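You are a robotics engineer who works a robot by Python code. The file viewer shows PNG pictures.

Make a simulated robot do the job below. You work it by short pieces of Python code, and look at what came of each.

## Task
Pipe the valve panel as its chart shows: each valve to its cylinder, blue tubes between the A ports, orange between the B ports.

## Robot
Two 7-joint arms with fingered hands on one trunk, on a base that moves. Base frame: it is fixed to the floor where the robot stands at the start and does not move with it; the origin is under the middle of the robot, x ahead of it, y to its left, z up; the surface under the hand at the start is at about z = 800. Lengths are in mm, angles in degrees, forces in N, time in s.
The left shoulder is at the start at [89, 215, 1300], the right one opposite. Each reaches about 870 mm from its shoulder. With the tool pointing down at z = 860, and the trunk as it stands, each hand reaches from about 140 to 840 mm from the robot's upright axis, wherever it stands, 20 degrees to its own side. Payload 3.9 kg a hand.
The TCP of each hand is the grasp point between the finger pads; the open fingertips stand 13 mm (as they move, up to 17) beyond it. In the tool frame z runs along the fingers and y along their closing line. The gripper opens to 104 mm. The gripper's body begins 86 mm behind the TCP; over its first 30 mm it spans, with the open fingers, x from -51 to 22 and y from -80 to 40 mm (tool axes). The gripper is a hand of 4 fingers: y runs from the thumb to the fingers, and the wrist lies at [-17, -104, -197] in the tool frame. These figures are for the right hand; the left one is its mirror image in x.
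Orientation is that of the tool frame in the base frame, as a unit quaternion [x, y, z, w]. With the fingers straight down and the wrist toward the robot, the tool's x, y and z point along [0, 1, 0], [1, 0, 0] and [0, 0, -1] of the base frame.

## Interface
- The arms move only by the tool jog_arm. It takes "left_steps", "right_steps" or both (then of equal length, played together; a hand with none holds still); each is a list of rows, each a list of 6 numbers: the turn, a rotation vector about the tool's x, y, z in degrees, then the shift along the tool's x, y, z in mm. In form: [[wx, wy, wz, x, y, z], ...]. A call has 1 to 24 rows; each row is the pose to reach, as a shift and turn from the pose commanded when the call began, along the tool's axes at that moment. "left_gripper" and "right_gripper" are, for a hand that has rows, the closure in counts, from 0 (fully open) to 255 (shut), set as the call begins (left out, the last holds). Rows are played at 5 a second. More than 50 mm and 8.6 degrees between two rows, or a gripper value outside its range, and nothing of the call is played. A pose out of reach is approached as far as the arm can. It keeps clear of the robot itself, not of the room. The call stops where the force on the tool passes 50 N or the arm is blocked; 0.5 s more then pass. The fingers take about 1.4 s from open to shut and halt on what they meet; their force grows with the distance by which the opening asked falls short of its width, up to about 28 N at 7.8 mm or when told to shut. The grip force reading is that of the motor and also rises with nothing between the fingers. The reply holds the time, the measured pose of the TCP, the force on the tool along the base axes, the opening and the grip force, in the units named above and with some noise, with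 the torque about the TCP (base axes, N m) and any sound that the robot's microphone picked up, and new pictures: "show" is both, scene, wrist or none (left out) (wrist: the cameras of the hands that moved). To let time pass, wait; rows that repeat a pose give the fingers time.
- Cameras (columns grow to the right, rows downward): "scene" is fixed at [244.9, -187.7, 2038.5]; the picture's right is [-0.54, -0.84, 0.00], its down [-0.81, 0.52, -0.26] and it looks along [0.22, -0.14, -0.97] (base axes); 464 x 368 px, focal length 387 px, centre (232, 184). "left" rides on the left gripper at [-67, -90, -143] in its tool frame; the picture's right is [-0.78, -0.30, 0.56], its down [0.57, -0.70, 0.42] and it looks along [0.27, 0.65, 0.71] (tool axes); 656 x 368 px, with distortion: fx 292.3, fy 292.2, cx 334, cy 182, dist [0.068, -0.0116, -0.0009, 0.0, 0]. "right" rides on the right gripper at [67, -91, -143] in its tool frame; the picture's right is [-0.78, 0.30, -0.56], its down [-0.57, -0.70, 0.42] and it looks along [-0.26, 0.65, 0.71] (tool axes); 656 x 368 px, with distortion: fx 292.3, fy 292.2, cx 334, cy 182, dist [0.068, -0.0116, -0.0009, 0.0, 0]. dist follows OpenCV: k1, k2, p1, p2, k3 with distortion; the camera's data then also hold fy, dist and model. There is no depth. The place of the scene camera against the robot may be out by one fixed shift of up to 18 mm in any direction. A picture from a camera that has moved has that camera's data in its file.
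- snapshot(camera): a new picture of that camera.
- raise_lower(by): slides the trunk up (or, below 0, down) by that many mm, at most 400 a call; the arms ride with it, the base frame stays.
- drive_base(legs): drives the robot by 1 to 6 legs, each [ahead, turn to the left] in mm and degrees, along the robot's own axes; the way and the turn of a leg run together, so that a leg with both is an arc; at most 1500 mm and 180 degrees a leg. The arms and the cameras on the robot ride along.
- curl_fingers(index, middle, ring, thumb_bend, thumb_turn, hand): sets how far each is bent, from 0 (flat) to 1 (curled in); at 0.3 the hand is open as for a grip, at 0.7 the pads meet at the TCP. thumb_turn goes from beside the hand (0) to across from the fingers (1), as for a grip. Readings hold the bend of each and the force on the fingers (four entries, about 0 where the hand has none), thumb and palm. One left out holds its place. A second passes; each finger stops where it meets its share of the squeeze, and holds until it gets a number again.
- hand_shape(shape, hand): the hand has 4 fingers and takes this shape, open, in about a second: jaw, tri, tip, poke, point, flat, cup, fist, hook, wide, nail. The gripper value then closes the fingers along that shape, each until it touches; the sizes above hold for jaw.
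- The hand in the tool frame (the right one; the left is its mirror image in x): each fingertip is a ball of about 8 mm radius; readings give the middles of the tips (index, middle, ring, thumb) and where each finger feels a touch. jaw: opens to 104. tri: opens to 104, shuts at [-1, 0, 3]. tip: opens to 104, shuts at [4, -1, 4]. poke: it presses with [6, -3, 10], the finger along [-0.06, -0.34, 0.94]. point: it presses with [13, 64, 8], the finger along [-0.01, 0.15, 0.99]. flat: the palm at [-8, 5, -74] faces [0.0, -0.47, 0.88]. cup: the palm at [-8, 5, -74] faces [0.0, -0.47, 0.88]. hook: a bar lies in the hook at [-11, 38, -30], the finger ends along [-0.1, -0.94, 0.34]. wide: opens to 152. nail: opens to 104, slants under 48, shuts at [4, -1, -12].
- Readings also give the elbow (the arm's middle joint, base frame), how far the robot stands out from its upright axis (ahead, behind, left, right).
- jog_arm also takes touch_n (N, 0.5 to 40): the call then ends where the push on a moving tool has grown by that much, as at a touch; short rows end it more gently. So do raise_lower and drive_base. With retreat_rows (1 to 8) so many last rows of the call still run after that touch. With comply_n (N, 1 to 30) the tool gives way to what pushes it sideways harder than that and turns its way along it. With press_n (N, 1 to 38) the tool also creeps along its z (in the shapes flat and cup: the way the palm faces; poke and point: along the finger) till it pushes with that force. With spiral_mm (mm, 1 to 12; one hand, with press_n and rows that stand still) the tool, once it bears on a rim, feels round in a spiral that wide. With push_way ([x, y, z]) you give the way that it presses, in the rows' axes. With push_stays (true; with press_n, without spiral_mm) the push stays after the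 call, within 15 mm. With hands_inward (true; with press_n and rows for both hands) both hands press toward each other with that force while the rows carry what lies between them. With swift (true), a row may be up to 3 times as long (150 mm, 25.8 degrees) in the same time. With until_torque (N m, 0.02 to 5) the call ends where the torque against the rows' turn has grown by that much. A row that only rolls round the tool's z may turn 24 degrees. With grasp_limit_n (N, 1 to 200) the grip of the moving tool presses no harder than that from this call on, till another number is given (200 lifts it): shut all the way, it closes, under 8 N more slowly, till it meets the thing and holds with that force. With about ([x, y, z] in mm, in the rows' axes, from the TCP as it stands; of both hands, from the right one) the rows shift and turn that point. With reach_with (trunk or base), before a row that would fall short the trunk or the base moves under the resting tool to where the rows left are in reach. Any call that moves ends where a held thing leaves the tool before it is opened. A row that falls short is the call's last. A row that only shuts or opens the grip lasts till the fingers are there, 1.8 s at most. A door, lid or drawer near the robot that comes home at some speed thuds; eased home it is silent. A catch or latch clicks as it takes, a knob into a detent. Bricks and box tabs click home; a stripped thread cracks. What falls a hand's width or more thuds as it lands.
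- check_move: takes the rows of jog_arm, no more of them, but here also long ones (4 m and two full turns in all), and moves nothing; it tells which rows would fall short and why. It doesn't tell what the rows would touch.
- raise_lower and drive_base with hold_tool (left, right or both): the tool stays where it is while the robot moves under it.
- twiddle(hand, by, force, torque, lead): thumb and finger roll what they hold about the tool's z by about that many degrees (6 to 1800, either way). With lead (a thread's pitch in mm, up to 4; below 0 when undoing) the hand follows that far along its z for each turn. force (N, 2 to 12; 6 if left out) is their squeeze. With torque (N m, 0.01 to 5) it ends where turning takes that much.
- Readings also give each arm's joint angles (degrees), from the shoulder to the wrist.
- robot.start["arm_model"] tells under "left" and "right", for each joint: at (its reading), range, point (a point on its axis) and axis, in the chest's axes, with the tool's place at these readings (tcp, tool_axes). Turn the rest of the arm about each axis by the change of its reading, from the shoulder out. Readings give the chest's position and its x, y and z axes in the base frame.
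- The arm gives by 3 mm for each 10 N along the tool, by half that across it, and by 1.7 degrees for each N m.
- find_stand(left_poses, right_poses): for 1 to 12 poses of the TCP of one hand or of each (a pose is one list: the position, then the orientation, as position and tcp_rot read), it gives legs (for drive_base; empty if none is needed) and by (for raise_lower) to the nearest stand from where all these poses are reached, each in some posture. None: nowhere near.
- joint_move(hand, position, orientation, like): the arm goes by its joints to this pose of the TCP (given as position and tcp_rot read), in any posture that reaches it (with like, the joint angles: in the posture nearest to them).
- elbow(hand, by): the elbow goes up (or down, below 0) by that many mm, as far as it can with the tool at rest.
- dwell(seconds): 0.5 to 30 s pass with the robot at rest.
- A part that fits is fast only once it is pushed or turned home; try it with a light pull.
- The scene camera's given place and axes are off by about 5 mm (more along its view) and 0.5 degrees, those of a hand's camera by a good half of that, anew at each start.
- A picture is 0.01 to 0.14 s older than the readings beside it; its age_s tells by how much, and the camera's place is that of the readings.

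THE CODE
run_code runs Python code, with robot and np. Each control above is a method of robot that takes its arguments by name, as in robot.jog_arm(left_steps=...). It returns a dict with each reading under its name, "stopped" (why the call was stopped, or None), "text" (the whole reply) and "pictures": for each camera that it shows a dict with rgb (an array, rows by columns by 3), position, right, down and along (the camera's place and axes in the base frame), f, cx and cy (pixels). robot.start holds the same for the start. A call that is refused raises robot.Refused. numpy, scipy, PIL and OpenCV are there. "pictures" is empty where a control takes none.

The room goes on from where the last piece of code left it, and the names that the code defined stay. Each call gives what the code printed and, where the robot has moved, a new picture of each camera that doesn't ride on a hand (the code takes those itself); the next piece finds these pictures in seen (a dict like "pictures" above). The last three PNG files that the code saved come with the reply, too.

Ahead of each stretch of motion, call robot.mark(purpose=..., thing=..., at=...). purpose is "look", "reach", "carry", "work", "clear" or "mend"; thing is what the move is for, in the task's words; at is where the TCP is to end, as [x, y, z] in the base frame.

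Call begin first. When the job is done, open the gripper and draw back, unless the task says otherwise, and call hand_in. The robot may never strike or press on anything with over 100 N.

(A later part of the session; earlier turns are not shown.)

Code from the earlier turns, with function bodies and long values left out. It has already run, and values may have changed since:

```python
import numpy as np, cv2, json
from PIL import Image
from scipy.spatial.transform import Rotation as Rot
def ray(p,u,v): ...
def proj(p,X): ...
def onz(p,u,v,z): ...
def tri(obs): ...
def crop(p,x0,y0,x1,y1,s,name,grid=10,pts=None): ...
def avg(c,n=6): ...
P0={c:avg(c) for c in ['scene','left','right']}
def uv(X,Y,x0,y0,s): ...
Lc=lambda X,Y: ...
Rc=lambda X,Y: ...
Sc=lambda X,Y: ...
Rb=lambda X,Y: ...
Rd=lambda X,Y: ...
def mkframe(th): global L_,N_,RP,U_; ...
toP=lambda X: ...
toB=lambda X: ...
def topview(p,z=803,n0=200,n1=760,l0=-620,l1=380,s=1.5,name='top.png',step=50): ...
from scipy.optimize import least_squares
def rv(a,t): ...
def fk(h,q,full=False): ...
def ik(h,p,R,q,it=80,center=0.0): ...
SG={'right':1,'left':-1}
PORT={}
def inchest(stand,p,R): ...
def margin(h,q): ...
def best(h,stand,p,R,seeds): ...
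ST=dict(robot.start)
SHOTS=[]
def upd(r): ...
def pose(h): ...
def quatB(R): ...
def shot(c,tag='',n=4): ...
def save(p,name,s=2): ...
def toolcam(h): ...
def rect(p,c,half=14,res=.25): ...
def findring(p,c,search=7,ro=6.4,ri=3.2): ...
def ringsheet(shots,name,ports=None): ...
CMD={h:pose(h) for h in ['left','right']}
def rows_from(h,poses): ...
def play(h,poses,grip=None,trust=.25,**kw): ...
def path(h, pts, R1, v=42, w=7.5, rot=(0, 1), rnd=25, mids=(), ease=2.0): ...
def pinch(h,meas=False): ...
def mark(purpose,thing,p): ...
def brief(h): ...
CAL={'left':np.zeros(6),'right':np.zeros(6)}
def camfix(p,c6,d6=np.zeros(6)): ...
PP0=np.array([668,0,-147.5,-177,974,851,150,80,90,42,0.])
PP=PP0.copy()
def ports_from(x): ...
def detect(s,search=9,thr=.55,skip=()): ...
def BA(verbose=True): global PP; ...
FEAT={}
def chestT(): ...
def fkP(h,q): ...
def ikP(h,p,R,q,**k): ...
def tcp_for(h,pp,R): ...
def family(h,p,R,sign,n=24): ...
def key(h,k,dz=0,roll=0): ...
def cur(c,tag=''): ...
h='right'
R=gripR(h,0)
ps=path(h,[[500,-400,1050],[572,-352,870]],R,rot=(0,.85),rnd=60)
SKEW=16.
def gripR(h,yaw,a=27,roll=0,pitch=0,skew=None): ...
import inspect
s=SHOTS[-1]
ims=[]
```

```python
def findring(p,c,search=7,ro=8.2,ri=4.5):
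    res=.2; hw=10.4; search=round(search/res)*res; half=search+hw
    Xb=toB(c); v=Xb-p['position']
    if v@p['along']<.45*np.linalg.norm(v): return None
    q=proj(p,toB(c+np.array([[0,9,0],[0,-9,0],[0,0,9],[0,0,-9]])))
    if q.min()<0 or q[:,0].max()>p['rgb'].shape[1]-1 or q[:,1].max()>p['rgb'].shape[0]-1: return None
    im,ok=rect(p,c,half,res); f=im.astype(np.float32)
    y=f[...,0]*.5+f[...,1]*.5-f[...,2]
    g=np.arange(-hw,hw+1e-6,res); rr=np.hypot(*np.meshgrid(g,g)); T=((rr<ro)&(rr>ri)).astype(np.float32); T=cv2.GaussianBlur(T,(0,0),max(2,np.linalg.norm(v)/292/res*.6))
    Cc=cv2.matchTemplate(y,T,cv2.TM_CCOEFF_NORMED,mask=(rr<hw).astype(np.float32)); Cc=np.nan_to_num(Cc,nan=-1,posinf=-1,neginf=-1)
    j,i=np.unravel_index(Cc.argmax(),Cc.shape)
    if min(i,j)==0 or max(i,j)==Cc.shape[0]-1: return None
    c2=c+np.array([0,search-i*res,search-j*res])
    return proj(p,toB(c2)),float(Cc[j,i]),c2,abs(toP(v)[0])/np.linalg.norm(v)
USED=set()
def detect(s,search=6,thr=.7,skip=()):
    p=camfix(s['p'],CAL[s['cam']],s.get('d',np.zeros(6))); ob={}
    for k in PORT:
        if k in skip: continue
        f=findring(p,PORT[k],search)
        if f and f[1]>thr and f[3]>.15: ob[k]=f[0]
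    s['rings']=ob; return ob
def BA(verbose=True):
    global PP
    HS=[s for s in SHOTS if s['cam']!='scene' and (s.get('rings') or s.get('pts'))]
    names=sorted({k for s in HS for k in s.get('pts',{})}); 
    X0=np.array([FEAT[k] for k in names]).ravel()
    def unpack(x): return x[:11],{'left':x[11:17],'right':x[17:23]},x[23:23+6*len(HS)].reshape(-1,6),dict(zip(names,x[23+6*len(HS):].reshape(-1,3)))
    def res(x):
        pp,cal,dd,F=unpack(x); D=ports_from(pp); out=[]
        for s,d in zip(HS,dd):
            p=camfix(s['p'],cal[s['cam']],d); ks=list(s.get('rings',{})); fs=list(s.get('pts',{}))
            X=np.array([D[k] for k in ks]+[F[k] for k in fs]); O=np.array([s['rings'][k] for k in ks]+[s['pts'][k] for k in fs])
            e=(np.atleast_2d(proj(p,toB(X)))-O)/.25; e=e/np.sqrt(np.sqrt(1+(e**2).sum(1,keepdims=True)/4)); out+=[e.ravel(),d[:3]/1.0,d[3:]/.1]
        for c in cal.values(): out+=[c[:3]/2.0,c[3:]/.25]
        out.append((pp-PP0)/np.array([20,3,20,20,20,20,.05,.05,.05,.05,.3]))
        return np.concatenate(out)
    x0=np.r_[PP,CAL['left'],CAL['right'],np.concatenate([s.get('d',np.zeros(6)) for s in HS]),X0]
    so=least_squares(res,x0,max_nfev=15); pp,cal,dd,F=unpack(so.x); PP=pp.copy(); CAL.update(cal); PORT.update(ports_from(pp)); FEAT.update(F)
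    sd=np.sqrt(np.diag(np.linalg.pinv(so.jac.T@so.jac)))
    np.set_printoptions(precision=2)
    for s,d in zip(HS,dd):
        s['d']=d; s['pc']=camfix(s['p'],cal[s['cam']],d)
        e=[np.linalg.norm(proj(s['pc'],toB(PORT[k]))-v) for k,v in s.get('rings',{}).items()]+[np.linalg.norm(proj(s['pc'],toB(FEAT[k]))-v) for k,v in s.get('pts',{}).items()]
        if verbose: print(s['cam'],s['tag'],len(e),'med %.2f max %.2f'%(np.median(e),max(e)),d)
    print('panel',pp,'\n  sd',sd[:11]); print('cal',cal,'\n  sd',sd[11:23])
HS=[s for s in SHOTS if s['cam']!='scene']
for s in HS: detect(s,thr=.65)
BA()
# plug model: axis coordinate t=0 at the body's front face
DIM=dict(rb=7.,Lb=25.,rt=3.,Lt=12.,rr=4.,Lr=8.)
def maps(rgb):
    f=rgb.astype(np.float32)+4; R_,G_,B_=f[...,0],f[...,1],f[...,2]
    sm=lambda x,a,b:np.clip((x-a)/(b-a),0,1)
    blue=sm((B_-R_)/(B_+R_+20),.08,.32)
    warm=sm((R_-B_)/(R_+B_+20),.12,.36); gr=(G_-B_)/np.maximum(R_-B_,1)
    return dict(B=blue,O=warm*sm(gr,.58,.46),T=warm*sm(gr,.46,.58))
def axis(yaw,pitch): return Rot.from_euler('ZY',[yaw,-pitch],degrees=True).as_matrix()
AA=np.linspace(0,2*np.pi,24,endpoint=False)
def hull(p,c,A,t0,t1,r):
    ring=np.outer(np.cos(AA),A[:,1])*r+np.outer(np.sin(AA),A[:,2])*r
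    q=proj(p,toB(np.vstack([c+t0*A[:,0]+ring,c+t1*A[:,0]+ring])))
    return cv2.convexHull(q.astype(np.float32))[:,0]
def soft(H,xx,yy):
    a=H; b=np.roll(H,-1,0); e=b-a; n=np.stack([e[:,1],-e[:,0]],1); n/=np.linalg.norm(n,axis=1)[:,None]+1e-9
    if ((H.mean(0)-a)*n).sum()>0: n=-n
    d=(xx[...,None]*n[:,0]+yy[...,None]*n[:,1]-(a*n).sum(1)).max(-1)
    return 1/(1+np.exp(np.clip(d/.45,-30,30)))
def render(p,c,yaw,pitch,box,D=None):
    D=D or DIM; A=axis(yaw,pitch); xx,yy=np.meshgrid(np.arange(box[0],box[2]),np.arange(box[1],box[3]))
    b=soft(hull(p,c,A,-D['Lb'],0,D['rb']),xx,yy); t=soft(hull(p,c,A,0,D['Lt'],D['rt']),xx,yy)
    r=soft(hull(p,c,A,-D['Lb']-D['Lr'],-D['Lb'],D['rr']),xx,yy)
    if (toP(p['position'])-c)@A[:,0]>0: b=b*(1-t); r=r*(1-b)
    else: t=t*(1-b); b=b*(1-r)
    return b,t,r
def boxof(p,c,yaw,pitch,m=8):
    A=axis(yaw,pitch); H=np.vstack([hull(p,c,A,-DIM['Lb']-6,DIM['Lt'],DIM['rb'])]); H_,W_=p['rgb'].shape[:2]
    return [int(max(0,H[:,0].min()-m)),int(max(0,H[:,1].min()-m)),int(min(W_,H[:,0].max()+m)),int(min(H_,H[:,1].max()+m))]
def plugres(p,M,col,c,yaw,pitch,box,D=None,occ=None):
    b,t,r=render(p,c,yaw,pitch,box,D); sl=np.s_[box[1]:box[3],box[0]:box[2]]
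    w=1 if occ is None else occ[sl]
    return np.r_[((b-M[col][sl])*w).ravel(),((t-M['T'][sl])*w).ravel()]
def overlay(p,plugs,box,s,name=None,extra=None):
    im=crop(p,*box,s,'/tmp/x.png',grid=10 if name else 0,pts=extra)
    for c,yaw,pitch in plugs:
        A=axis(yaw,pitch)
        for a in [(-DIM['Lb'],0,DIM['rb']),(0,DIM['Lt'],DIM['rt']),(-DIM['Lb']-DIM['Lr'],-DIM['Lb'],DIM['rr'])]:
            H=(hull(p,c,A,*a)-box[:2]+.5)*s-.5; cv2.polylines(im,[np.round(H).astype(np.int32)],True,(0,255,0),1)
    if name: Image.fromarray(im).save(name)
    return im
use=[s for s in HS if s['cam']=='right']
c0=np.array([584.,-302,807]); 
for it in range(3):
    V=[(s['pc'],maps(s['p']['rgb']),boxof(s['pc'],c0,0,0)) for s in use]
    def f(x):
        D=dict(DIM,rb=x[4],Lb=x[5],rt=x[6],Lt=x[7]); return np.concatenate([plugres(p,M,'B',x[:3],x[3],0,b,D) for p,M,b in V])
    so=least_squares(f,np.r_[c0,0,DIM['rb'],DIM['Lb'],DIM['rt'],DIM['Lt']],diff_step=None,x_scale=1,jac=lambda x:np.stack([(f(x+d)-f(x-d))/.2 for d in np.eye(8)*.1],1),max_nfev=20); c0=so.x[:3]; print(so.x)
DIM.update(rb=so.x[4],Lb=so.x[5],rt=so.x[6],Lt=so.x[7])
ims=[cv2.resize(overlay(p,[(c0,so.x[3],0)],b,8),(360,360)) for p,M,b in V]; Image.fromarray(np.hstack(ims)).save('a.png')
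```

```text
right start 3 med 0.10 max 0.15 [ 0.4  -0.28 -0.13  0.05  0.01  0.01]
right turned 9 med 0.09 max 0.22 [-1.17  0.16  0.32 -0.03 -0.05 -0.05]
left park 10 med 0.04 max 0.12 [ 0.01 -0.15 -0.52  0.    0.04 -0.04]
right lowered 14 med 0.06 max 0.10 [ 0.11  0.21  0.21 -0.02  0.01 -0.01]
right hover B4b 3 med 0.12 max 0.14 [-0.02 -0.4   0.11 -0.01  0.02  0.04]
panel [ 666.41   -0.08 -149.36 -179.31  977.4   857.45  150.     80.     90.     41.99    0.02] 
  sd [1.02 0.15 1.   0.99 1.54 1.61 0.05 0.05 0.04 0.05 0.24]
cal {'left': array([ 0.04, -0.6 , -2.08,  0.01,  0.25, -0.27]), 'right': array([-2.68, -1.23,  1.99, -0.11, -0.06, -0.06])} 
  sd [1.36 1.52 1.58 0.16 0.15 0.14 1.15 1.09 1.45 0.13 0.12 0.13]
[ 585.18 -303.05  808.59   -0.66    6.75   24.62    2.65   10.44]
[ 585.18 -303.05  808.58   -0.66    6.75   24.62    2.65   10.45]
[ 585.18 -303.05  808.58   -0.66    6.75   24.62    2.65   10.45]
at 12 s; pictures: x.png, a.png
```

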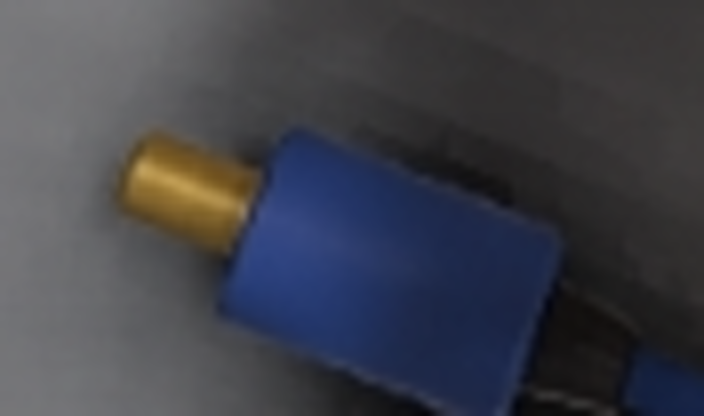

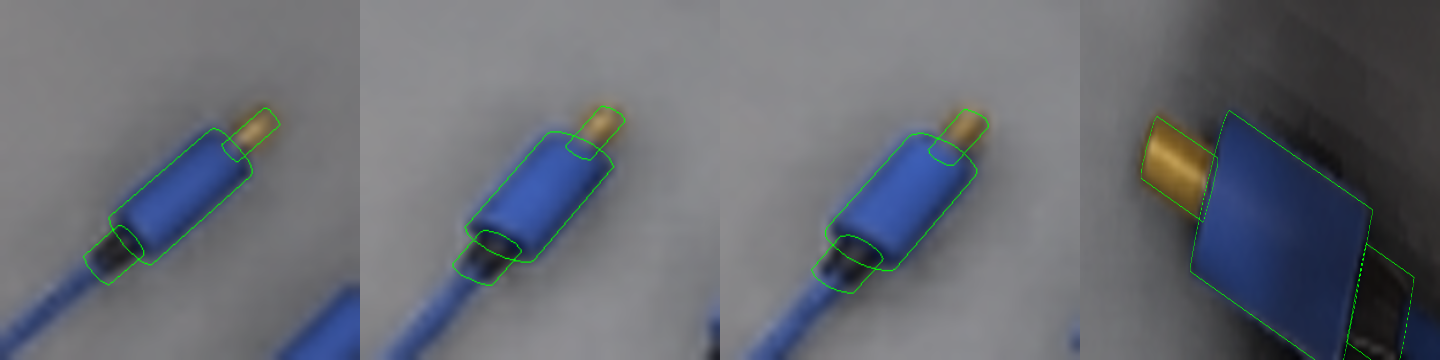

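```python
DIM.update(rb=6.7,Lb=24.5,rt=2.8,Lt=10.8)
ZP=808.6
def numjac(f,x,st): return np.stack([(f(x+d)-f(x-d))/(2*d.sum()) for d in np.diag(st)],1)
def fit_table(shots,col,c,yaw,z=None,name='a.png',free_z=False):
    x=np.array([c[0],c[1],yaw,ZP if z is None else z],float); z0=x[3]
    Ms=[maps(s['p']['rgb']) for s in shots]
    for it,bl in enumerate([3,1,0]):
        V=[]
        for s,M in zip(shots,Ms):
            if bl: M={k:cv2.GaussianBlur(v,(0,0),bl) for k,v in M.items()}
            b=boxof(s['pc'],np.array([x[0],x[1],x[3]]),x[2],0,6+2*bl)
            if b[2]-b[0]>6 and b[3]-b[1]>6: V.append((s['pc'],M,b))
        f=lambda x:np.r_[np.concatenate([plugres(p,M,col,np.array([x[0],x[1],x[3]]),x[2],0,b) for p,M,b in V]),(x[3]-z0)*(.3 if free_z else 30)]
        x=least_squares(f,x,jac=lambda x:numjac(f,x,[.1,.1,.3,.1]),max_nfev=15).x
    c=np.array([x[0],x[1],x[3]])
    if name:
        ims=[]
        for p,M,b in V:
            q=proj(p,toB(c-10*axis(x[2],0)[:,0])); hw=int(np.clip(40*292/np.linalg.norm(toB(c)-p['position'])*(p['f']/292),14,70)); W_=p['rgb'].shape[1]
            x0=int(np.clip(q[0]-hw,0,W_-2*hw)); y0=int(np.clip(q[1]-hw,0,368-2*hw))
            ims.append(cv2.resize(overlay(p,[(c,x[2],0)],[x0,y0,x0+2*hw,y0+2*hw],max(3,200//hw)),(400,400)))
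        Image.fromarray(np.hstack(ims)).save(name)
    return c,x[2]
def crop(p,x0,y0,x1,y1,s,name,grid=10,pts=None):
    im=cv2.resize(p['rgb'][y0:y1,x0:x1],None,fx=s,fy=s,interpolation=cv2.INTER_CUBIC).copy()
    if grid:
        for x in range((x0//grid+1)*grid,x1,grid):
            X=int((x-x0+.5)*s); cv2.line(im,(X,0),(X,8),(255,255,0),1)
            if x%(2*grid)==0: cv2.putText(im,str(x),(X-12,22),0,.42,(255,255,0),1)
        for y in range((y0//grid+1)*grid,y1,grid):
            Y=int((y-y0+.5)*s); cv2.line(im,(0,Y),(8,Y),(255,255,0),1)
            if y%(2*grid)==0: cv2.putText(im,str(y),(10,Y+4),0,.42,(255,255,0),1)
    if pts is not None:
        for q in np.atleast_2d(pts):
            if np.all(np.isfinite(q)) and abs(q).max()<5000: cv2.drawMarker(im,(int(round((q[0]-x0+.5)*s-.5)),int(round((q[1]-y0+.5)*s-.5))),(0,255,0),cv2.MARKER_CROSS,9,1)
    if name and not name.startswith('/tmp'): Image.fromarray(im).save(name)
    return im
c,yw=fit_table(use[:3],'B',[585,-350],0); print(c,yw)
BACK=14.5
g=c-BACK*axis(yw,0)[:,0]; R=gripR(h,yw)
mark('reach','blue tube',tcp_for(h,[g[0],g[1],810],R))
r=play(h,path(h,[[g[0],g[1],820]],R,rot=(0,.7),v=25)); brief(h)
ps=[(tcp_for(h,[g[0],g[1],z],R),R) for z in [817,815,813,811.5,810,808.5,807,805.5,804]]
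r=play(h,ps,touch_n=2); brief(h); print(r['text'])
s=cur(h,'at B4b'); overlay(s['pc'],[(c,yw,0)],[230,130,450,330],5,'b.png')
```

```text
[ 584.56 -349.28  808.6 ] 0.37297669748289997
right t 13.1 pinch [ 569.9 -349.9  819.8] cmd [ 570.  -349.5  820. ] F [-0.2 -1.2  0.1] w 30.6 gf 0.0 ff [0.0, 0.0, 0.2, 0.1, 0.0, 0.1] q [  20   47  -46  108   11 -100  156] el [ 190. -424. 1014.] chest z 1201.4
   tips [9.1, 22.2, 3.9] [-1.1, -23.9, 3.5] stopped: None {} {}
STOP/short: stopped in row 7 (right hand): the force on the tool changed by as much as was asked; the commanded pose now lies on the row's line, as far along as the tool got [1.1 0.2 7.4]
right t 15.0 pinch [ 571.2 -349.2  811.4] cmd [ 571.2 -349.2  811.4] F [0.6 1.  1.7] w 32.1 gf 0.1 ff [0.6, 0.1, 0.0, 0.0, 0.1, 0.0] q [ 20  47 -47 107  11 -99 156] el [ 190. -425. 1013.] chest z 1201.8
   tips [9.1, 22.2, 3.9] [-1.1, -23.9, 3.5] stopped: stopped in row 7 (right hand): the force on the tool changed by as much as was asked; the commanded pose now lies on the row's line, as far along as the tool got {'stopped in row 7 (right hand)': "the force on the tool changed by as much as was asked; the commanded pose now lies on the row's line, as far along as the tool got"} {'right_touch': [[4.4, 23.3, 12.5], None, None, None]}
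t: 15.0
left_position: [520.2, 48.7, 1102.5]
left_tcp_rot: [0.676, 0.7, -0.161, 0.168]
left_ft_force: [-0.4, -0.2, -0.5]
left_wrist_torque: [-0.01, 0.03, -0.03]
left_gripper_width: 103.6
left_grip_force: 0.0
left_shape: jaw
left_bend: [0.3, 0.3, 0.3, 0.3, 0.98]
left_finger forces: [0.1, 0.0, 0.0, 0.0, 0.0, 0.0]
left_fingertips: [[-11.2, 58.9, 3.2], [10.5, 59.6, 4.0], [35.2, 59.7, -0.2], [0.8, -59.6, 0.7]]
left_joint angles: [-15.6, 68.7, 39.8, 140.6, -107.3, 81.3, -112.1]
left_elbow: [288.2, 428.2, 1116.7]
right_position: [430.5, -506.9, 813.1]
right_tcp_rot: [0.931, -0.28, 0.233, 0.006]
right_ft_force: [0.9, 0.8, 1.7]
right_wrist_torque: [-0.02, 0.02, 0.01]
right_gripper_width: 32.1
right_grip_force: 0.1
right_shape: tip
right_bend: [0.59, 0.93, 0.95, 0.58, 1.0]
right_finger forces: [0.6, 0.1, 0.0, 0.0, 0.1, 0.0]
right_fingertips: [[9.1, 22.2, 3.9], [-11.8, -2.9, -46.2], [-30.0, -6.8, -54.6], [-1.1, -23.9, 3.5]]
right_touch: [[4.4, 23.3, 12.5], -, -, -]
right_joint angles: [19.7, 47.4, -47.0, 106.8, 10.9, -99.1, 156.5]
right_elbow: [49.5, -462.5, 1013.4]
right joints allow a turn about the tool's z of: [50.0, -120.0]
trunk travel left (down, up): [-656.0, 284.0]
robot x, y, heading: [49.4, -9.3, -23.6]
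stands out: [570.0, 235.0, 574.0, 493.0]
chest position: [49.1, -10.8, 1201.8]
chest axes: [[0.9142, -0.4052, 0.0], [0.4052, 0.9142, -0.0001], [0.0, 0.0001, 1.0]]
stopped in row 7 (right hand): the force on the tool changed by as much as was asked; the commanded pose now lies on the row's line, as far along as the tool got
at 15 s; pictures: scene, a.png, b.png
```

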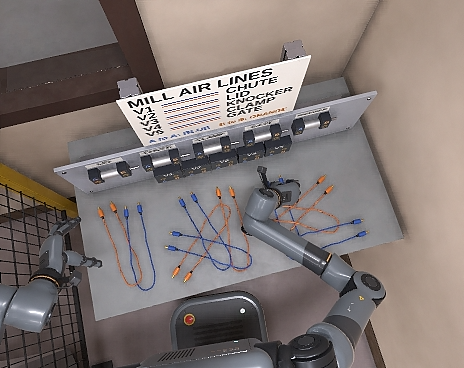

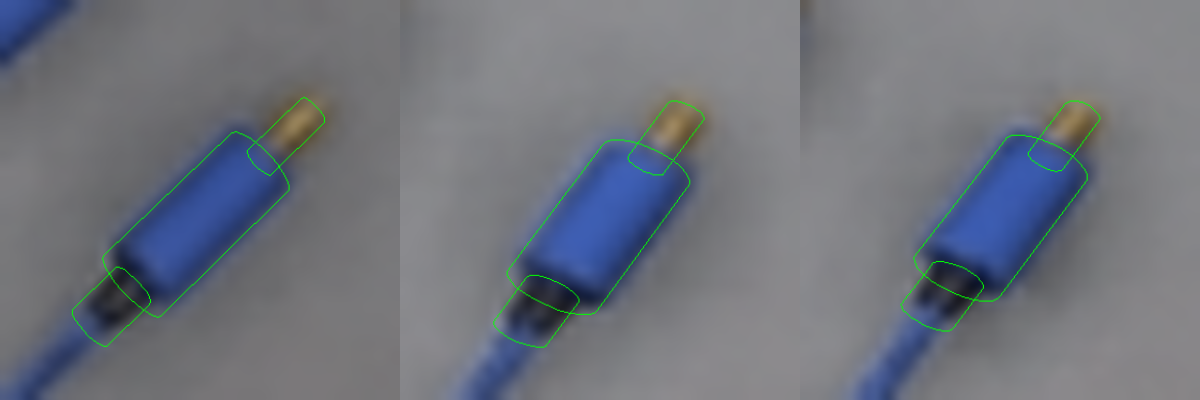

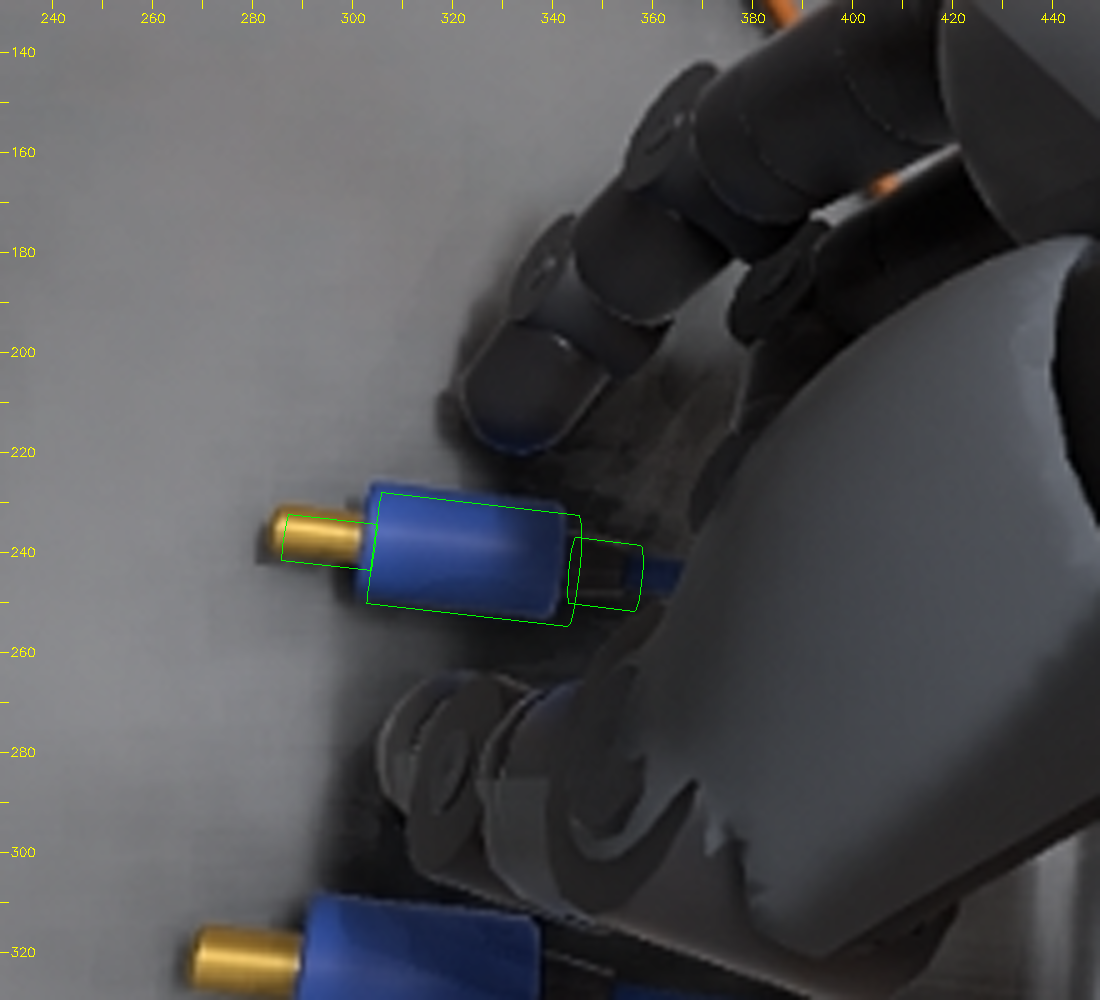

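```python
s0=SHOTS[-1]
r=play(h,[CMD[h]],grip=255,grasp_limit_n=18); brief(h); print(r['right_bend'])
s=cur(h,'held B4b'); 
a=crop(s0['p'],250,170,400,300,5,None); b=crop(s['p'],250,170,400,300,5,None); Image.fromarray(np.hstack([a,b])).save('a.png')
```

```text
right t 16.5 pinch [ 571.4 -349.   811.6] cmd [ 571.2 -349.1  811.5] F [-0.3  0.   1.7] w 7.7 gf 18.5 ff [10.6, 0.0, 0.0, 0.0, 9.4, 0.0] q [ 20  47 -47 107  11 -99 156] el [ 190. -425. 1013.] chest z 1201.9
   tips [6.4, 5.5, 3.0] [-1.5, -14.1, 3.3] stopped: None {} {'right_touch': [[4.9, 2.6, 3.4], None, None, [-2.2, -9.4, 5.1]]}
[0.71, 0.94, 0.96, 0.65, 1.0]
at 17 s; pictures: scene, a.png
```

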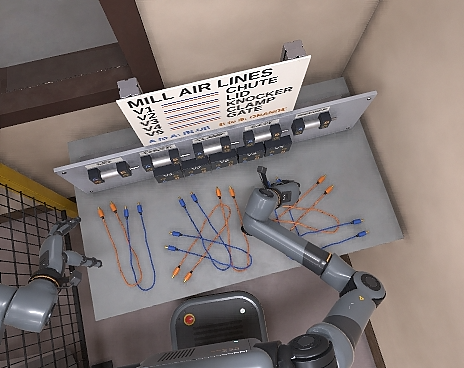

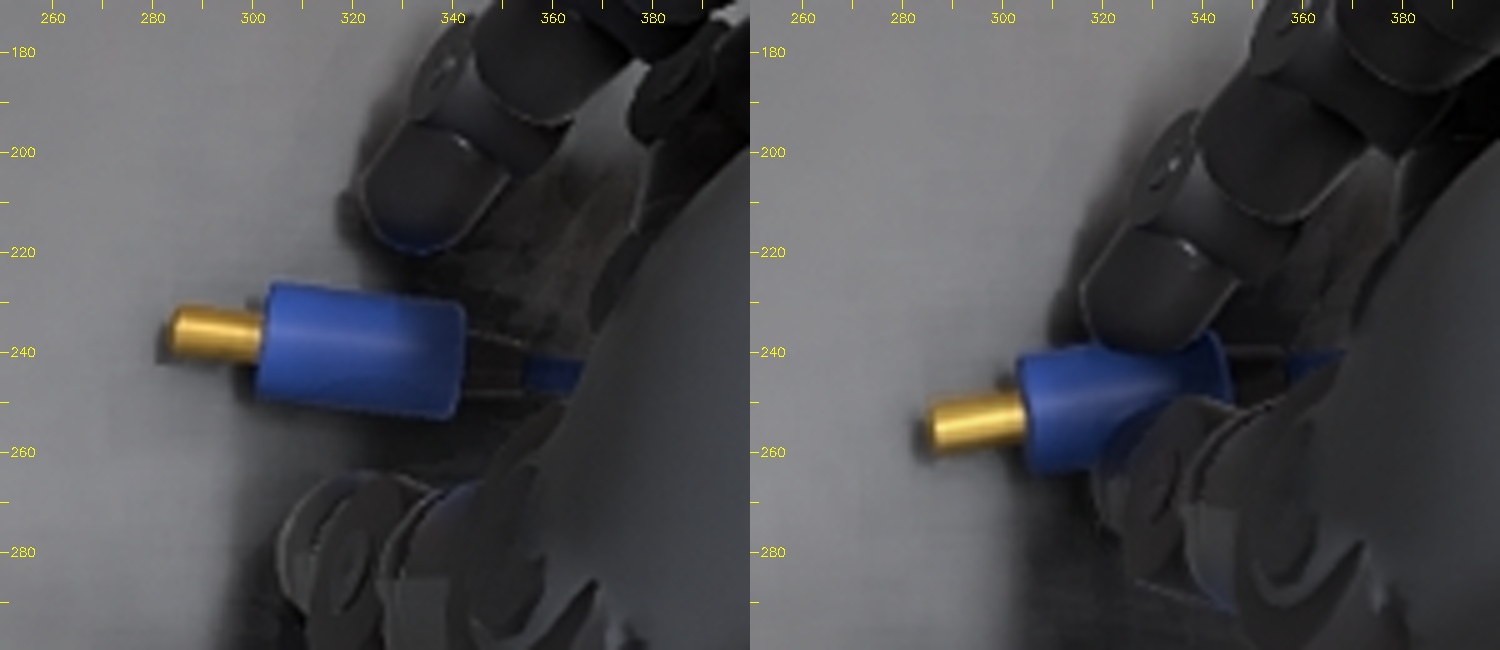

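```python
def mount(h):
    L=[s for s in SHOTS if s['cam']==h]; ps=[];Ms=[]
    for s in L:
        R=Rot.from_quat(s['quat']).as_matrix(); ps.append(R.T@(s['p']['position']-s['pos'])); Ms.append(R.T@np.stack([s['p']['right'],s['p']['down'],s['p']['along']],1))
    return np.mean(ps,0),Rot.from_matrix(np.array(Ms)).mean().as_matrix()
np.set_printoptions(precision=3)
print(mount('right'),mount('left')[0])
MOUNT={'right':(np.array([67.,-90.7,-143]),mount('right')[1]),'left':(np.array([-67.,-90.7,-143]),mount('left')[1])}
def camat(h,p,R,rgb):
    t,M=MOUNT[h]; M=RP@R@M
    q=dict(P0[h]); q.update(rgb=rgb,position=toB(p+R@t),right=M[:,0],down=M[:,1],along=M[:,2]); return camfix(q,CAL[h])
s=SHOTS[-1]; s0=SHOTS[-2]
for t in (s0,s):
    t['pk']=camat(h,*CMD[h],t['p']['rgb'])
p,R=CMD[h]
c0,y0=fit_table([dict(s0,pc=s0['pk'])],'B',c,0,z=807.8,name='b.png'); print('before',c0,y0,R.T@(c0-p))
def fit_hand(s,col,c,yaw,pitch,zs=.3,ps=.15,name='a.png',tipw=2.):
    # plug held: thumb hides part of it, so dark pixels count little
    pc=s['pk']; M=maps(s['p']['rgb']); x=np.r_[c,yaw,pitch].astype(float); x0=x.copy()
    lum=s['p']['rgb'].astype(float).mean(2)
    for it in range(3):
        bl=[2,.7,0][it]; Mb={k:cv2.GaussianBlur(v,(0,0),bl) if bl else v for k,v in M.items()}
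        b=boxof(pc,x[:3],x[3],x[4],10); sl=np.s_[b[1]:b[3],b[0]:b[2]]
        xx,yy=np.meshgrid(np.arange(b[0],b[2]),np.arange(b[1],b[3])); A=axis(x[3],x[4])
        front=soft(hull(pc,x[:3],A,-5,16,12),xx,yy)
        def f(x):
            B,T,_=render(pc,x[:3],x[3],x[4],b); eb=B-Mb[col][sl]
            return np.r_[(eb*front+np.minimum(eb,0)*(1-front)*.3).ravel(),((T-Mb['T'][sl])*front*tipw).ravel(),(x[2]-x0[2])*zs*10,(x[4]-x0[4])*ps*10]
        x=least_squares(f,x,jac=lambda x:numjac(f,x,[.1,.1,.1,.3,.3]),max_nfev=15).x
    if name: overlay(pc,[(x[:3],x[3],x[4])],[240,180,400,310] if s['cam']=='right' else [268,180,428,310],6,name)
    return x[:3],x[3],x[4]
c1,y1,p1=fit_hand(s,'B',c0+[0,7,0],14,0,zs=3,ps=3); print('after',c1,y1,p1,R.T@(c1-p),R.T@axis(y1,p1)[:,0])
mid=p+R@np.mean([[4.9,2.6,3.4],[-2.2,-9.4,5.1]],0); print('touch mid in plug axes',axis(y1,p1).T@(mid-c1))
for sk in [30]:
  SKEW=sk
  for seq in [['V5A','O4a','V5B','O4b','GATEB','O2a','V4B','B5a','V4A'],['B4a','GATEA','O5a','V3B','B3a','V3A','O2b','CLAMPB'],['V5A','O5b','KNOCKERB','B3b','KNOCKERA']]:
    print(seq,robot.check_move(right_steps=rows_from('right',[key('right',k) for k in seq]))['text'].split('right fingertips')[0])
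SKEW=16
```

```text
(array([  66.238,  -90.801, -142.662]), array([[-0.776, -0.572, -0.265],
       [ 0.296, -0.702,  0.648],
       [-0.557,  0.425,  0.714]])) [ -65.731  -91.142 -142.39 ]
before [ 587.693 -351.592  807.802] 0.130023611334711 [16.867 -2.006 14.545]
after [ 585.278 -342.106  807.803] 15.650933421909517 -0.0010206226419174067 [ 12.263 -10.574  13.438] [ 0.755 -0.489  0.436]
touch mid in plug axes [-15.76    0.268   2.557]
['V5A', 'O4a', 'V5B', 'O4b', 'GATEB', 'O2a', 'V4B', 'B5a', 'V4A'] every row is in reach

['B4a', 'GATEA', 'O5a', 'V3B', 'B3a', 'V3A', 'O2b', 'CLAMPB'] right hand would fall short: row 8 (row 8: the arm would meet the robot's body; short by 90.0 mm and 2.0 degrees; another posture of the arm reaches the last pose; with reach_with the robot looks for a place from which the rows are in reach)

['V5A', 'O5b', 'KNOCKERB', 'B3b', 'KNOCKERA'] every row is in reach
at 17 s; pictures: scene, b.png, a.png
```

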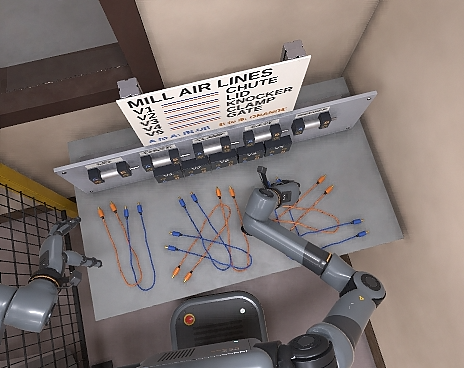

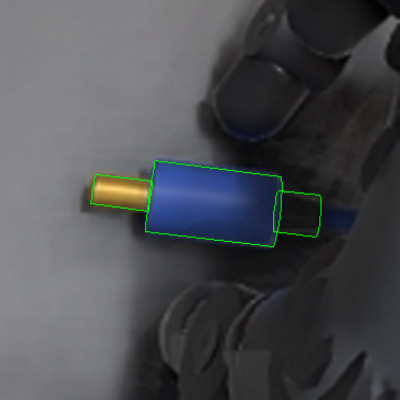

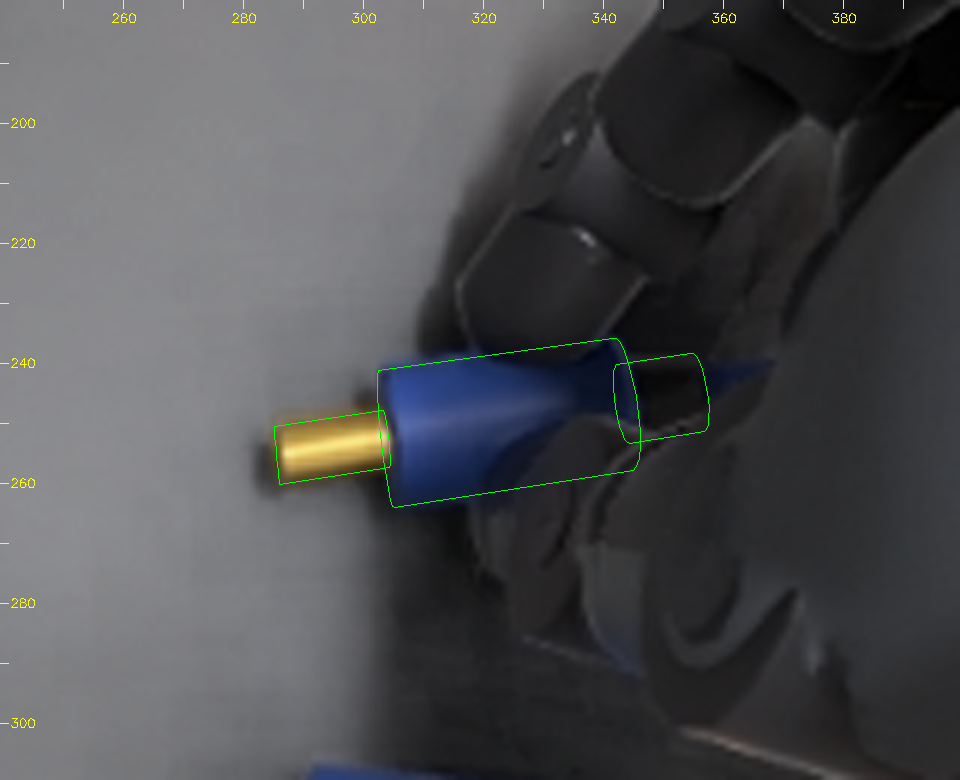

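```python
Lp=[t for t in SHOTS if t['cam']=='left']; print([t['tag'] for t in Lp])
pk=Lp[2]['pc']; ps_=camfix(Lp[0]['p'],CAL['left'])
print('plate corner',toP(tri([(pk,586/2,214/2),(ps_,676/2,513/2)])[0]),'screw',toP(tri([(pk,618/2,236/2),(ps_,705/2,520/2)])[0]),toP(tri([(pk,665/2,423/2),(ps_,793/2,563/2)])[0]))
def onn(p,u,v,n):
    o,d=ray(p,u,v); o=toP(o); d=toP(d); return o+d*(n-o[0])/d[0]
def onzP(p,u,v,z): return toP(onz(p,u,v,z))
a=onn(pk,732/2,281/2,666.4); print('block top',a,'bottom',onn(pk,733/2,338/2,666.4),'back',onzP(pk,732/2,255/2,a[2]))
a=onn(pk,1000/2,384/2,666.4); print('valve top',a,onzP(pk,990/2,355/2,a[2]))
HELD=dict(c=R.T@(c1-p),A=R.T@axis(y1,p1),col='B')
def plug_pose(port,gap,dl=0,dz=0,roll=0,yaw=0,pitch=0):
    # TCP pose that puts the plug's tip gap mm before the port's face
    A=axis(yaw,pitch)@Rot.from_euler('x',roll,degrees=True).as_matrix(); Rr=A@HELD['A'].T
    c=PORT[port]+np.array([0,dl,dz])-(gap+DIM['Lt'])*A[:,0]
    return c-Rr@HELD['c'],Rr
def cambox(h,p,R):
    t,M=MOUNT[h]; return np.array([p+R@(t+M@np.array([a,b,c])) for a in(-13,13) for b in(-13,13) for c in(-28,3)])
pp,RR=plug_pose('V5A',-10.8); cb=cambox(h,pp,RR); print(cb.max(0),cb.min(0))
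```

```text
['start', 'turned', 'park']
plate corner [ 701.999  278.734 1048.481] screw [ 695.125  258.736 1033.507] [695.269 260.723 820.719]
block top [ 666.4    188.844 1014.968] bottom [666.4   191.089 962.548] back [ 691.171  188.296 1014.968]
valve top [666.4     4.321 895.752] [693.898   3.104 895.752]
[ 698.167 -248.671 1062.311] [ 663.95  -291.411 1019.272]
at 17 s; pictures: none, as the robot has not moved
```

```python
mark('mend','blue tube',CMD[h][0])
r=upd(robot.curl_fingers(index=.60,thumb_bend=.58,thumb_turn=.90,hand='right')); brief(h); print(r['right_bend'],r['right_fingertips'])
s=cur(h,'thumb turned'); s['pk']=camat(h,*CMD[h],s['p']['rgb'])
crop(s['p'],240,140,440,330,5,'a.png',pts=proj(s['pk'],toB(CMD[h][0]+np.array(r['right_fingertips'])@CMD[h][1].T)))
```

```text
right t 17.9 pinch [ 569.6 -347.8  809.4] cmd [ 571.2 -349.1  811.5] F [-0.3 -0.3  0.1] w 33.6 gf 0.0 ff [0.0, 0.0, 0.0, 0.0, 0.0, 0.0] q [ 20  47 -47 107  11 -99 156] el [ 188. -425. 1014.] chest z 1201.8
   tips [8.9, 20.2, 4.1] [13.0, -27.4, 2.5] stopped: None {} {}
[0.6, 0.98, 0.99, 0.58, 0.91] [[8.9, 20.2, 4.1], [-11.0, -2.9, -53.4], [-30.1, -7.3, -60.9], [13.0, -27.4, 2.5]]
at 18 s; pictures: scene, a.png
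```

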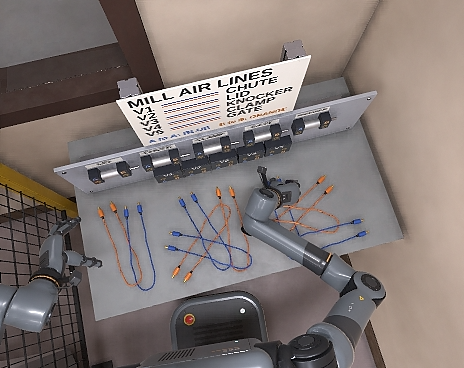

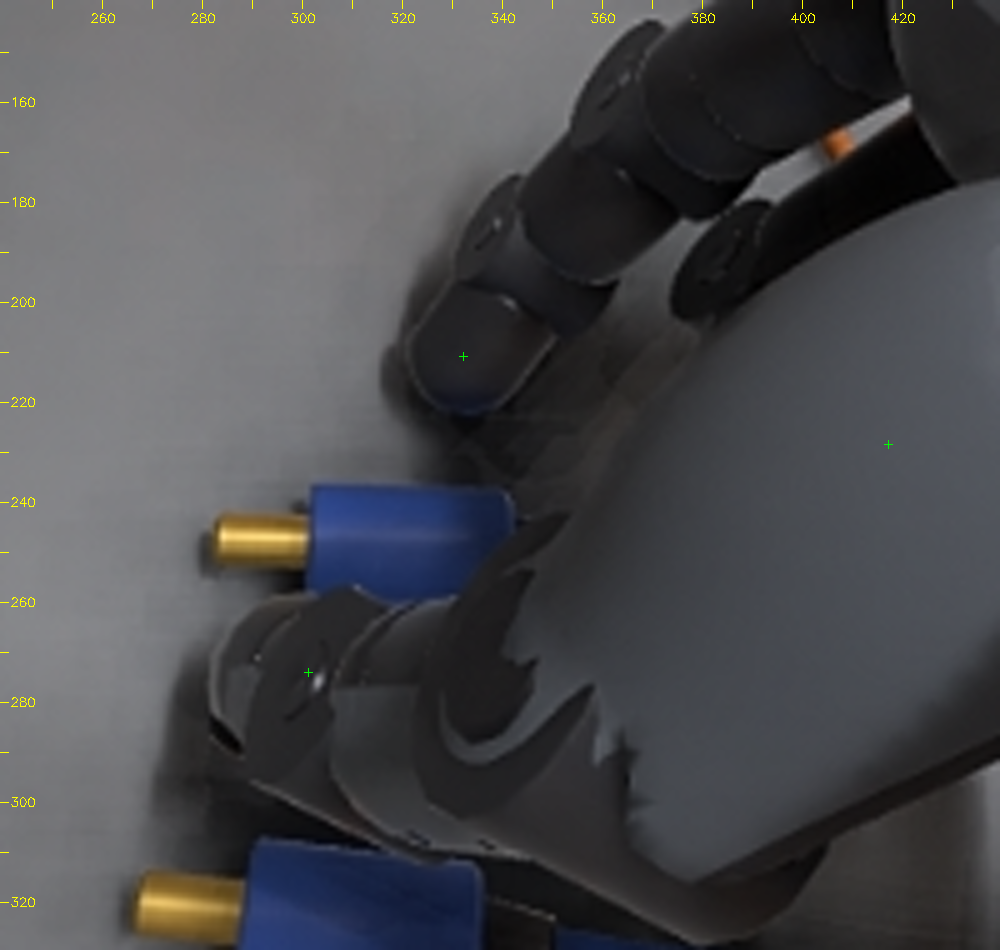

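```python
s=SHOTS[-1]
c2,y2,_=fit_hand(s,'B',c0+[0,4,0],6,0,zs=3,ps=3,name=None); print(c2,y2)
PINCH={'right':np.array([7.,-3.5,3.2]),'left':np.array([-7.,-3.5,3.2])}; SKEW=0.
R=gripR(h,y2); g=c2-15*axis(y2,0)[:,0]
mark('mend','blue tube',tcp_for(h,[g[0],g[1],811.4],R))
ps=path(h,[[g[0],g[1],811.6]],R,w=5); r=play(h,ps,touch_n=4); brief(h)
s1=cur(h,'squared'); s1['pk']=camat(h,*CMD[h],s1['p']['rgb'])
r=upd(robot.curl_fingers(index=.80,thumb_bend=.78,thumb_turn=.935,hand='right')); brief(h); print(r['right_bend'])
s=cur(h,'held'); s['pk']=camat(h,*CMD[h],s['p']['rgb'])
a=crop(s1['p'],250,170,400,300,5,None); b=crop(s['p'],250,170,400,300,5,None); Image.fromarray(np.hstack([a,b])).save('b.png')
c1,y1,p1=fit_hand(s,'B',c2,y2,0,zs=3,ps=3); p,R=CMD[h]; print('after',c1,y1,p1,R.T@(c1-p),R.T@axis(y1,p1)[:,0])
```

```text
[ 587.6 -344.9  807.8] 6.323606127288079
right t 19.6 pinch [ 573.2 -346.   810.5] cmd [ 572.8 -346.4  811.3] F [-0.2 -0.2  0.3] w 33.7 gf 0.0 ff [0.0, 0.0, 0.0, 0.0, 0.1, 0.1] q [ 17  56 -52 111   4 -86 146] el [ 168. -451. 1035.] chest z 1201.8
   tips [9.2, 21.5, 4.0] [12.5, -26.5, 3.4] stopped: None {} {}
right t 20.8 pinch [ 572.4 -345.5  812.1] cmd [ 572.8 -346.4  811.3] F [-1.2 -0.4  2.6] w 4.2 gf 9.7 ff [9.1, 0.0, 0.0, 0.0, 10.1, 0.0] q [ 17  56 -52 111   4 -86 146] el [ 168. -451. 1035.] chest z 1201.8
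   tips [7.9, 14.7, 2.4] [10.0, -4.0, 1.1] stopped: None {} {'right_touch': [[6.8, 11.6, 2.9], None, None, [7.3, 1.0, 2.6]]}
[0.67, 0.98, 0.99, 0.73, 0.97]
after [ 587.6 -355.1  807.8] 6.313896224771007 -0.0014419872909727416 [17.6  6.7 12.5] [0.9 0.  0.5]
at 21 s; pictures: scene, b.png, a.png
```

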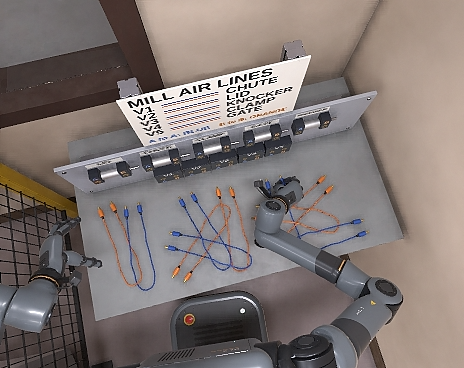

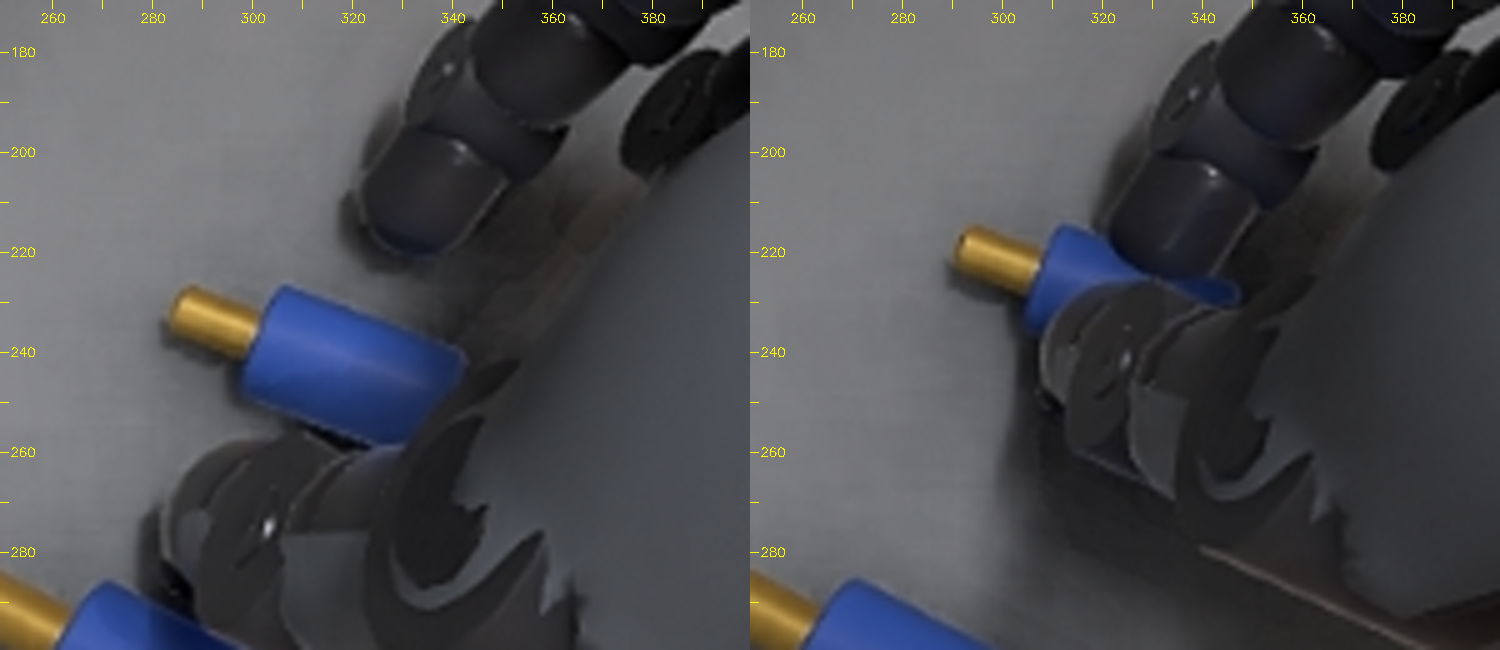

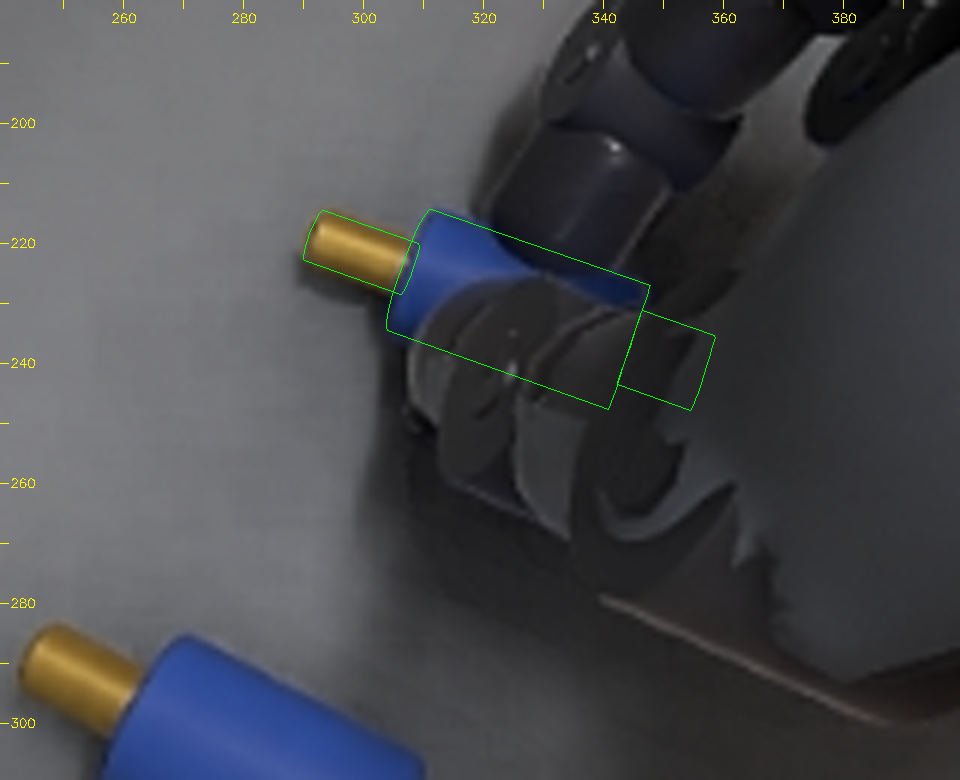

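```python
mark('mend','blue tube',CMD[h][0])
r=upd(robot.curl_fingers(index=.60,thumb_bend=.60,thumb_turn=.94,hand='right')); brief(h); print(r['right_bend'])
s=cur(h,'open'); s['pk']=camat(h,*CMD[h],s['p']['rgb'])
ZP=806.8
c2,y2,_=fit_hand(s,'B',np.array([587.6,-353,ZP]),6,0,zs=3,ps=3,name='a.png'); print(c2,y2)
```

```text
right t 22.1 pinch [ 572.6 -345.6  811.7] cmd [ 572.8 -346.4  811.3] F [0.3 0.2 0.9] w 28.1 gf 0.8 ff [0.1, 0.1, 0.0, 0.1, 1.0, 0.0] q [ 17  56 -52 111   4 -86 146] el [ 168. -451. 1035.] chest z 1201.8
   tips [8.7, 19.9, 3.6] [7.6, -23.5, 2.7] stopped: None {} {'right_touch': [None, None, None, [2.4, -25.2, 13.2]]}
[0.62, 0.98, 0.99, 0.6, 0.95]
[ 587.7 -353.6  806.8] 0.8450408645136925
at 22 s; pictures: scene, a.png
```

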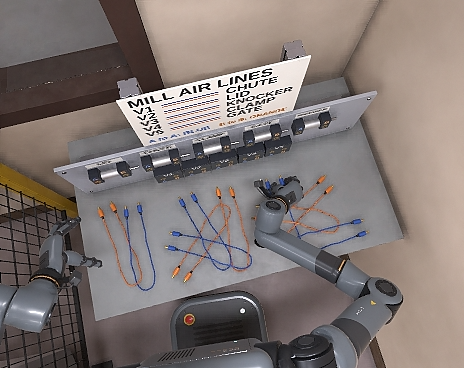

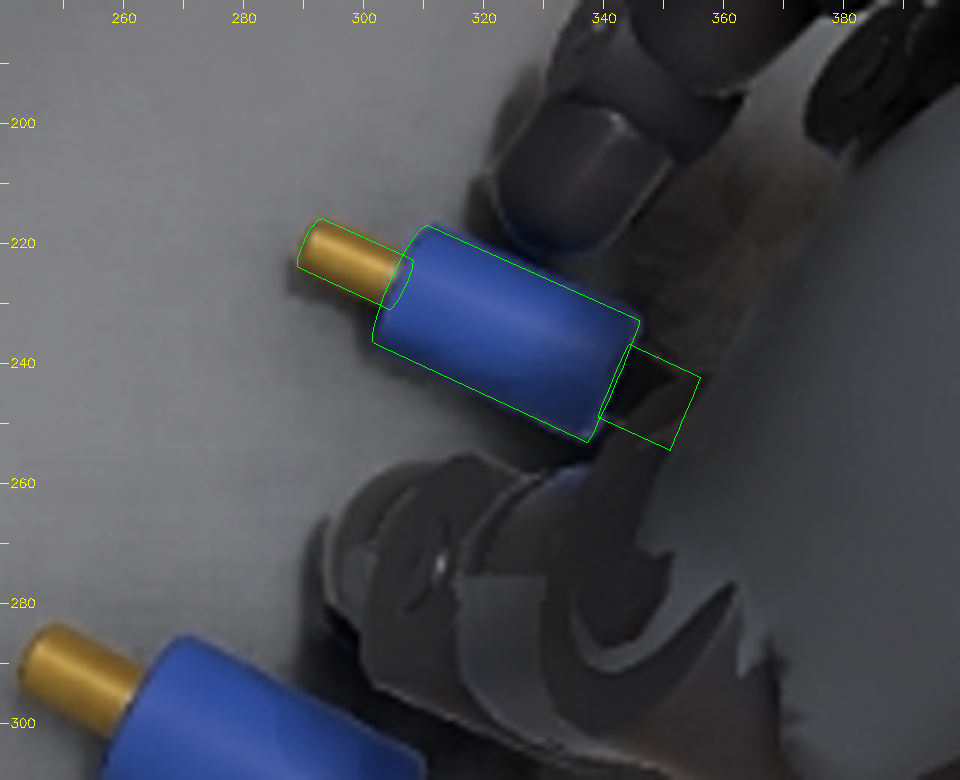

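```python
R=gripR(h,y2); g=c2-15*axis(y2,0)[:,0]
mark('reach','blue tube',tcp_for(h,[g[0],g[1],810.6],R))
r=play(h,path(h,[[g[0],g[1],810.6]],R,w=5)); brief(h)
r=upd(robot.curl_fingers(index=.85,thumb_bend=.67,thumb_turn=.94,hand='right')); brief(h); print(r['right_bend'])
s=cur(h,'held'); s['pk']=camat(h,*CMD[h],s['p']['rgb'])
c1,y1,p1=fit_hand(s,'B',c2,y2,0,zs=3,ps=3); p,R=CMD[h]; np.set_printoptions(precision=3); print('after',c1,y1,p1,R.T@(c1-p),R.T@axis(y1,p1)[:,0])
def touches(h): return [np.array(t) for t in ST.get(h+'_touch',[]) if t is not None]
for t in touches(h): print(axis(y1,p1).T@(p+R@t-c1))
```

```text
right t 23.2 pinch [ 571.2 -352.6  811.3] cmd [ 572.3 -353.5  810.8] F [ 0.3 -0.5  1.4] w 28.8 gf 0.9 ff [0.0, 0.0, 0.1, 0.0, 2.1, 0.0] q [ 18  54 -52 110   4 -90 149] el [ 174. -451. 1033.] chest z 1201.7
   tips [9.5, 21.1, 3.7] [8.2, -22.7, 4.4] stopped: None {} {'right_touch': [None, None, None, [3.0, -26.2, 13.0]]}
right t 24.5 pinch [ 572.1 -353.   812.3] cmd [ 572.3 -353.5  810.8] F [ 0.9 -0.4  4. ] w 6.6 gf 5.7 ff [6.4, 0.1, 0.1, 0.1, 5.3, 0.0] q [ 18  54 -52 110   4 -90 149] el [ 174. -451. 1033.] chest z 1201.6
   tips [8.0, 5.0, -0.5] [6.9, -16.4, 4.2] stopped: None {} {'right_touch': [[7.8, 2.8, 6.3], None, None, [5.7, -9.1, 6.4]]}
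[0.72, 0.98, 0.99, 0.69, 0.96]
after [ 586.942 -353.415  806.799] -0.6065147316958954 -0.0017424761160902207 [18.203 -3.327 13.378] [0.89  0.026 0.455]
[-12.32   -6.454   1.563]
[-14.455   5.396   0.536]
at 24 s; pictures: scene, a.png
```

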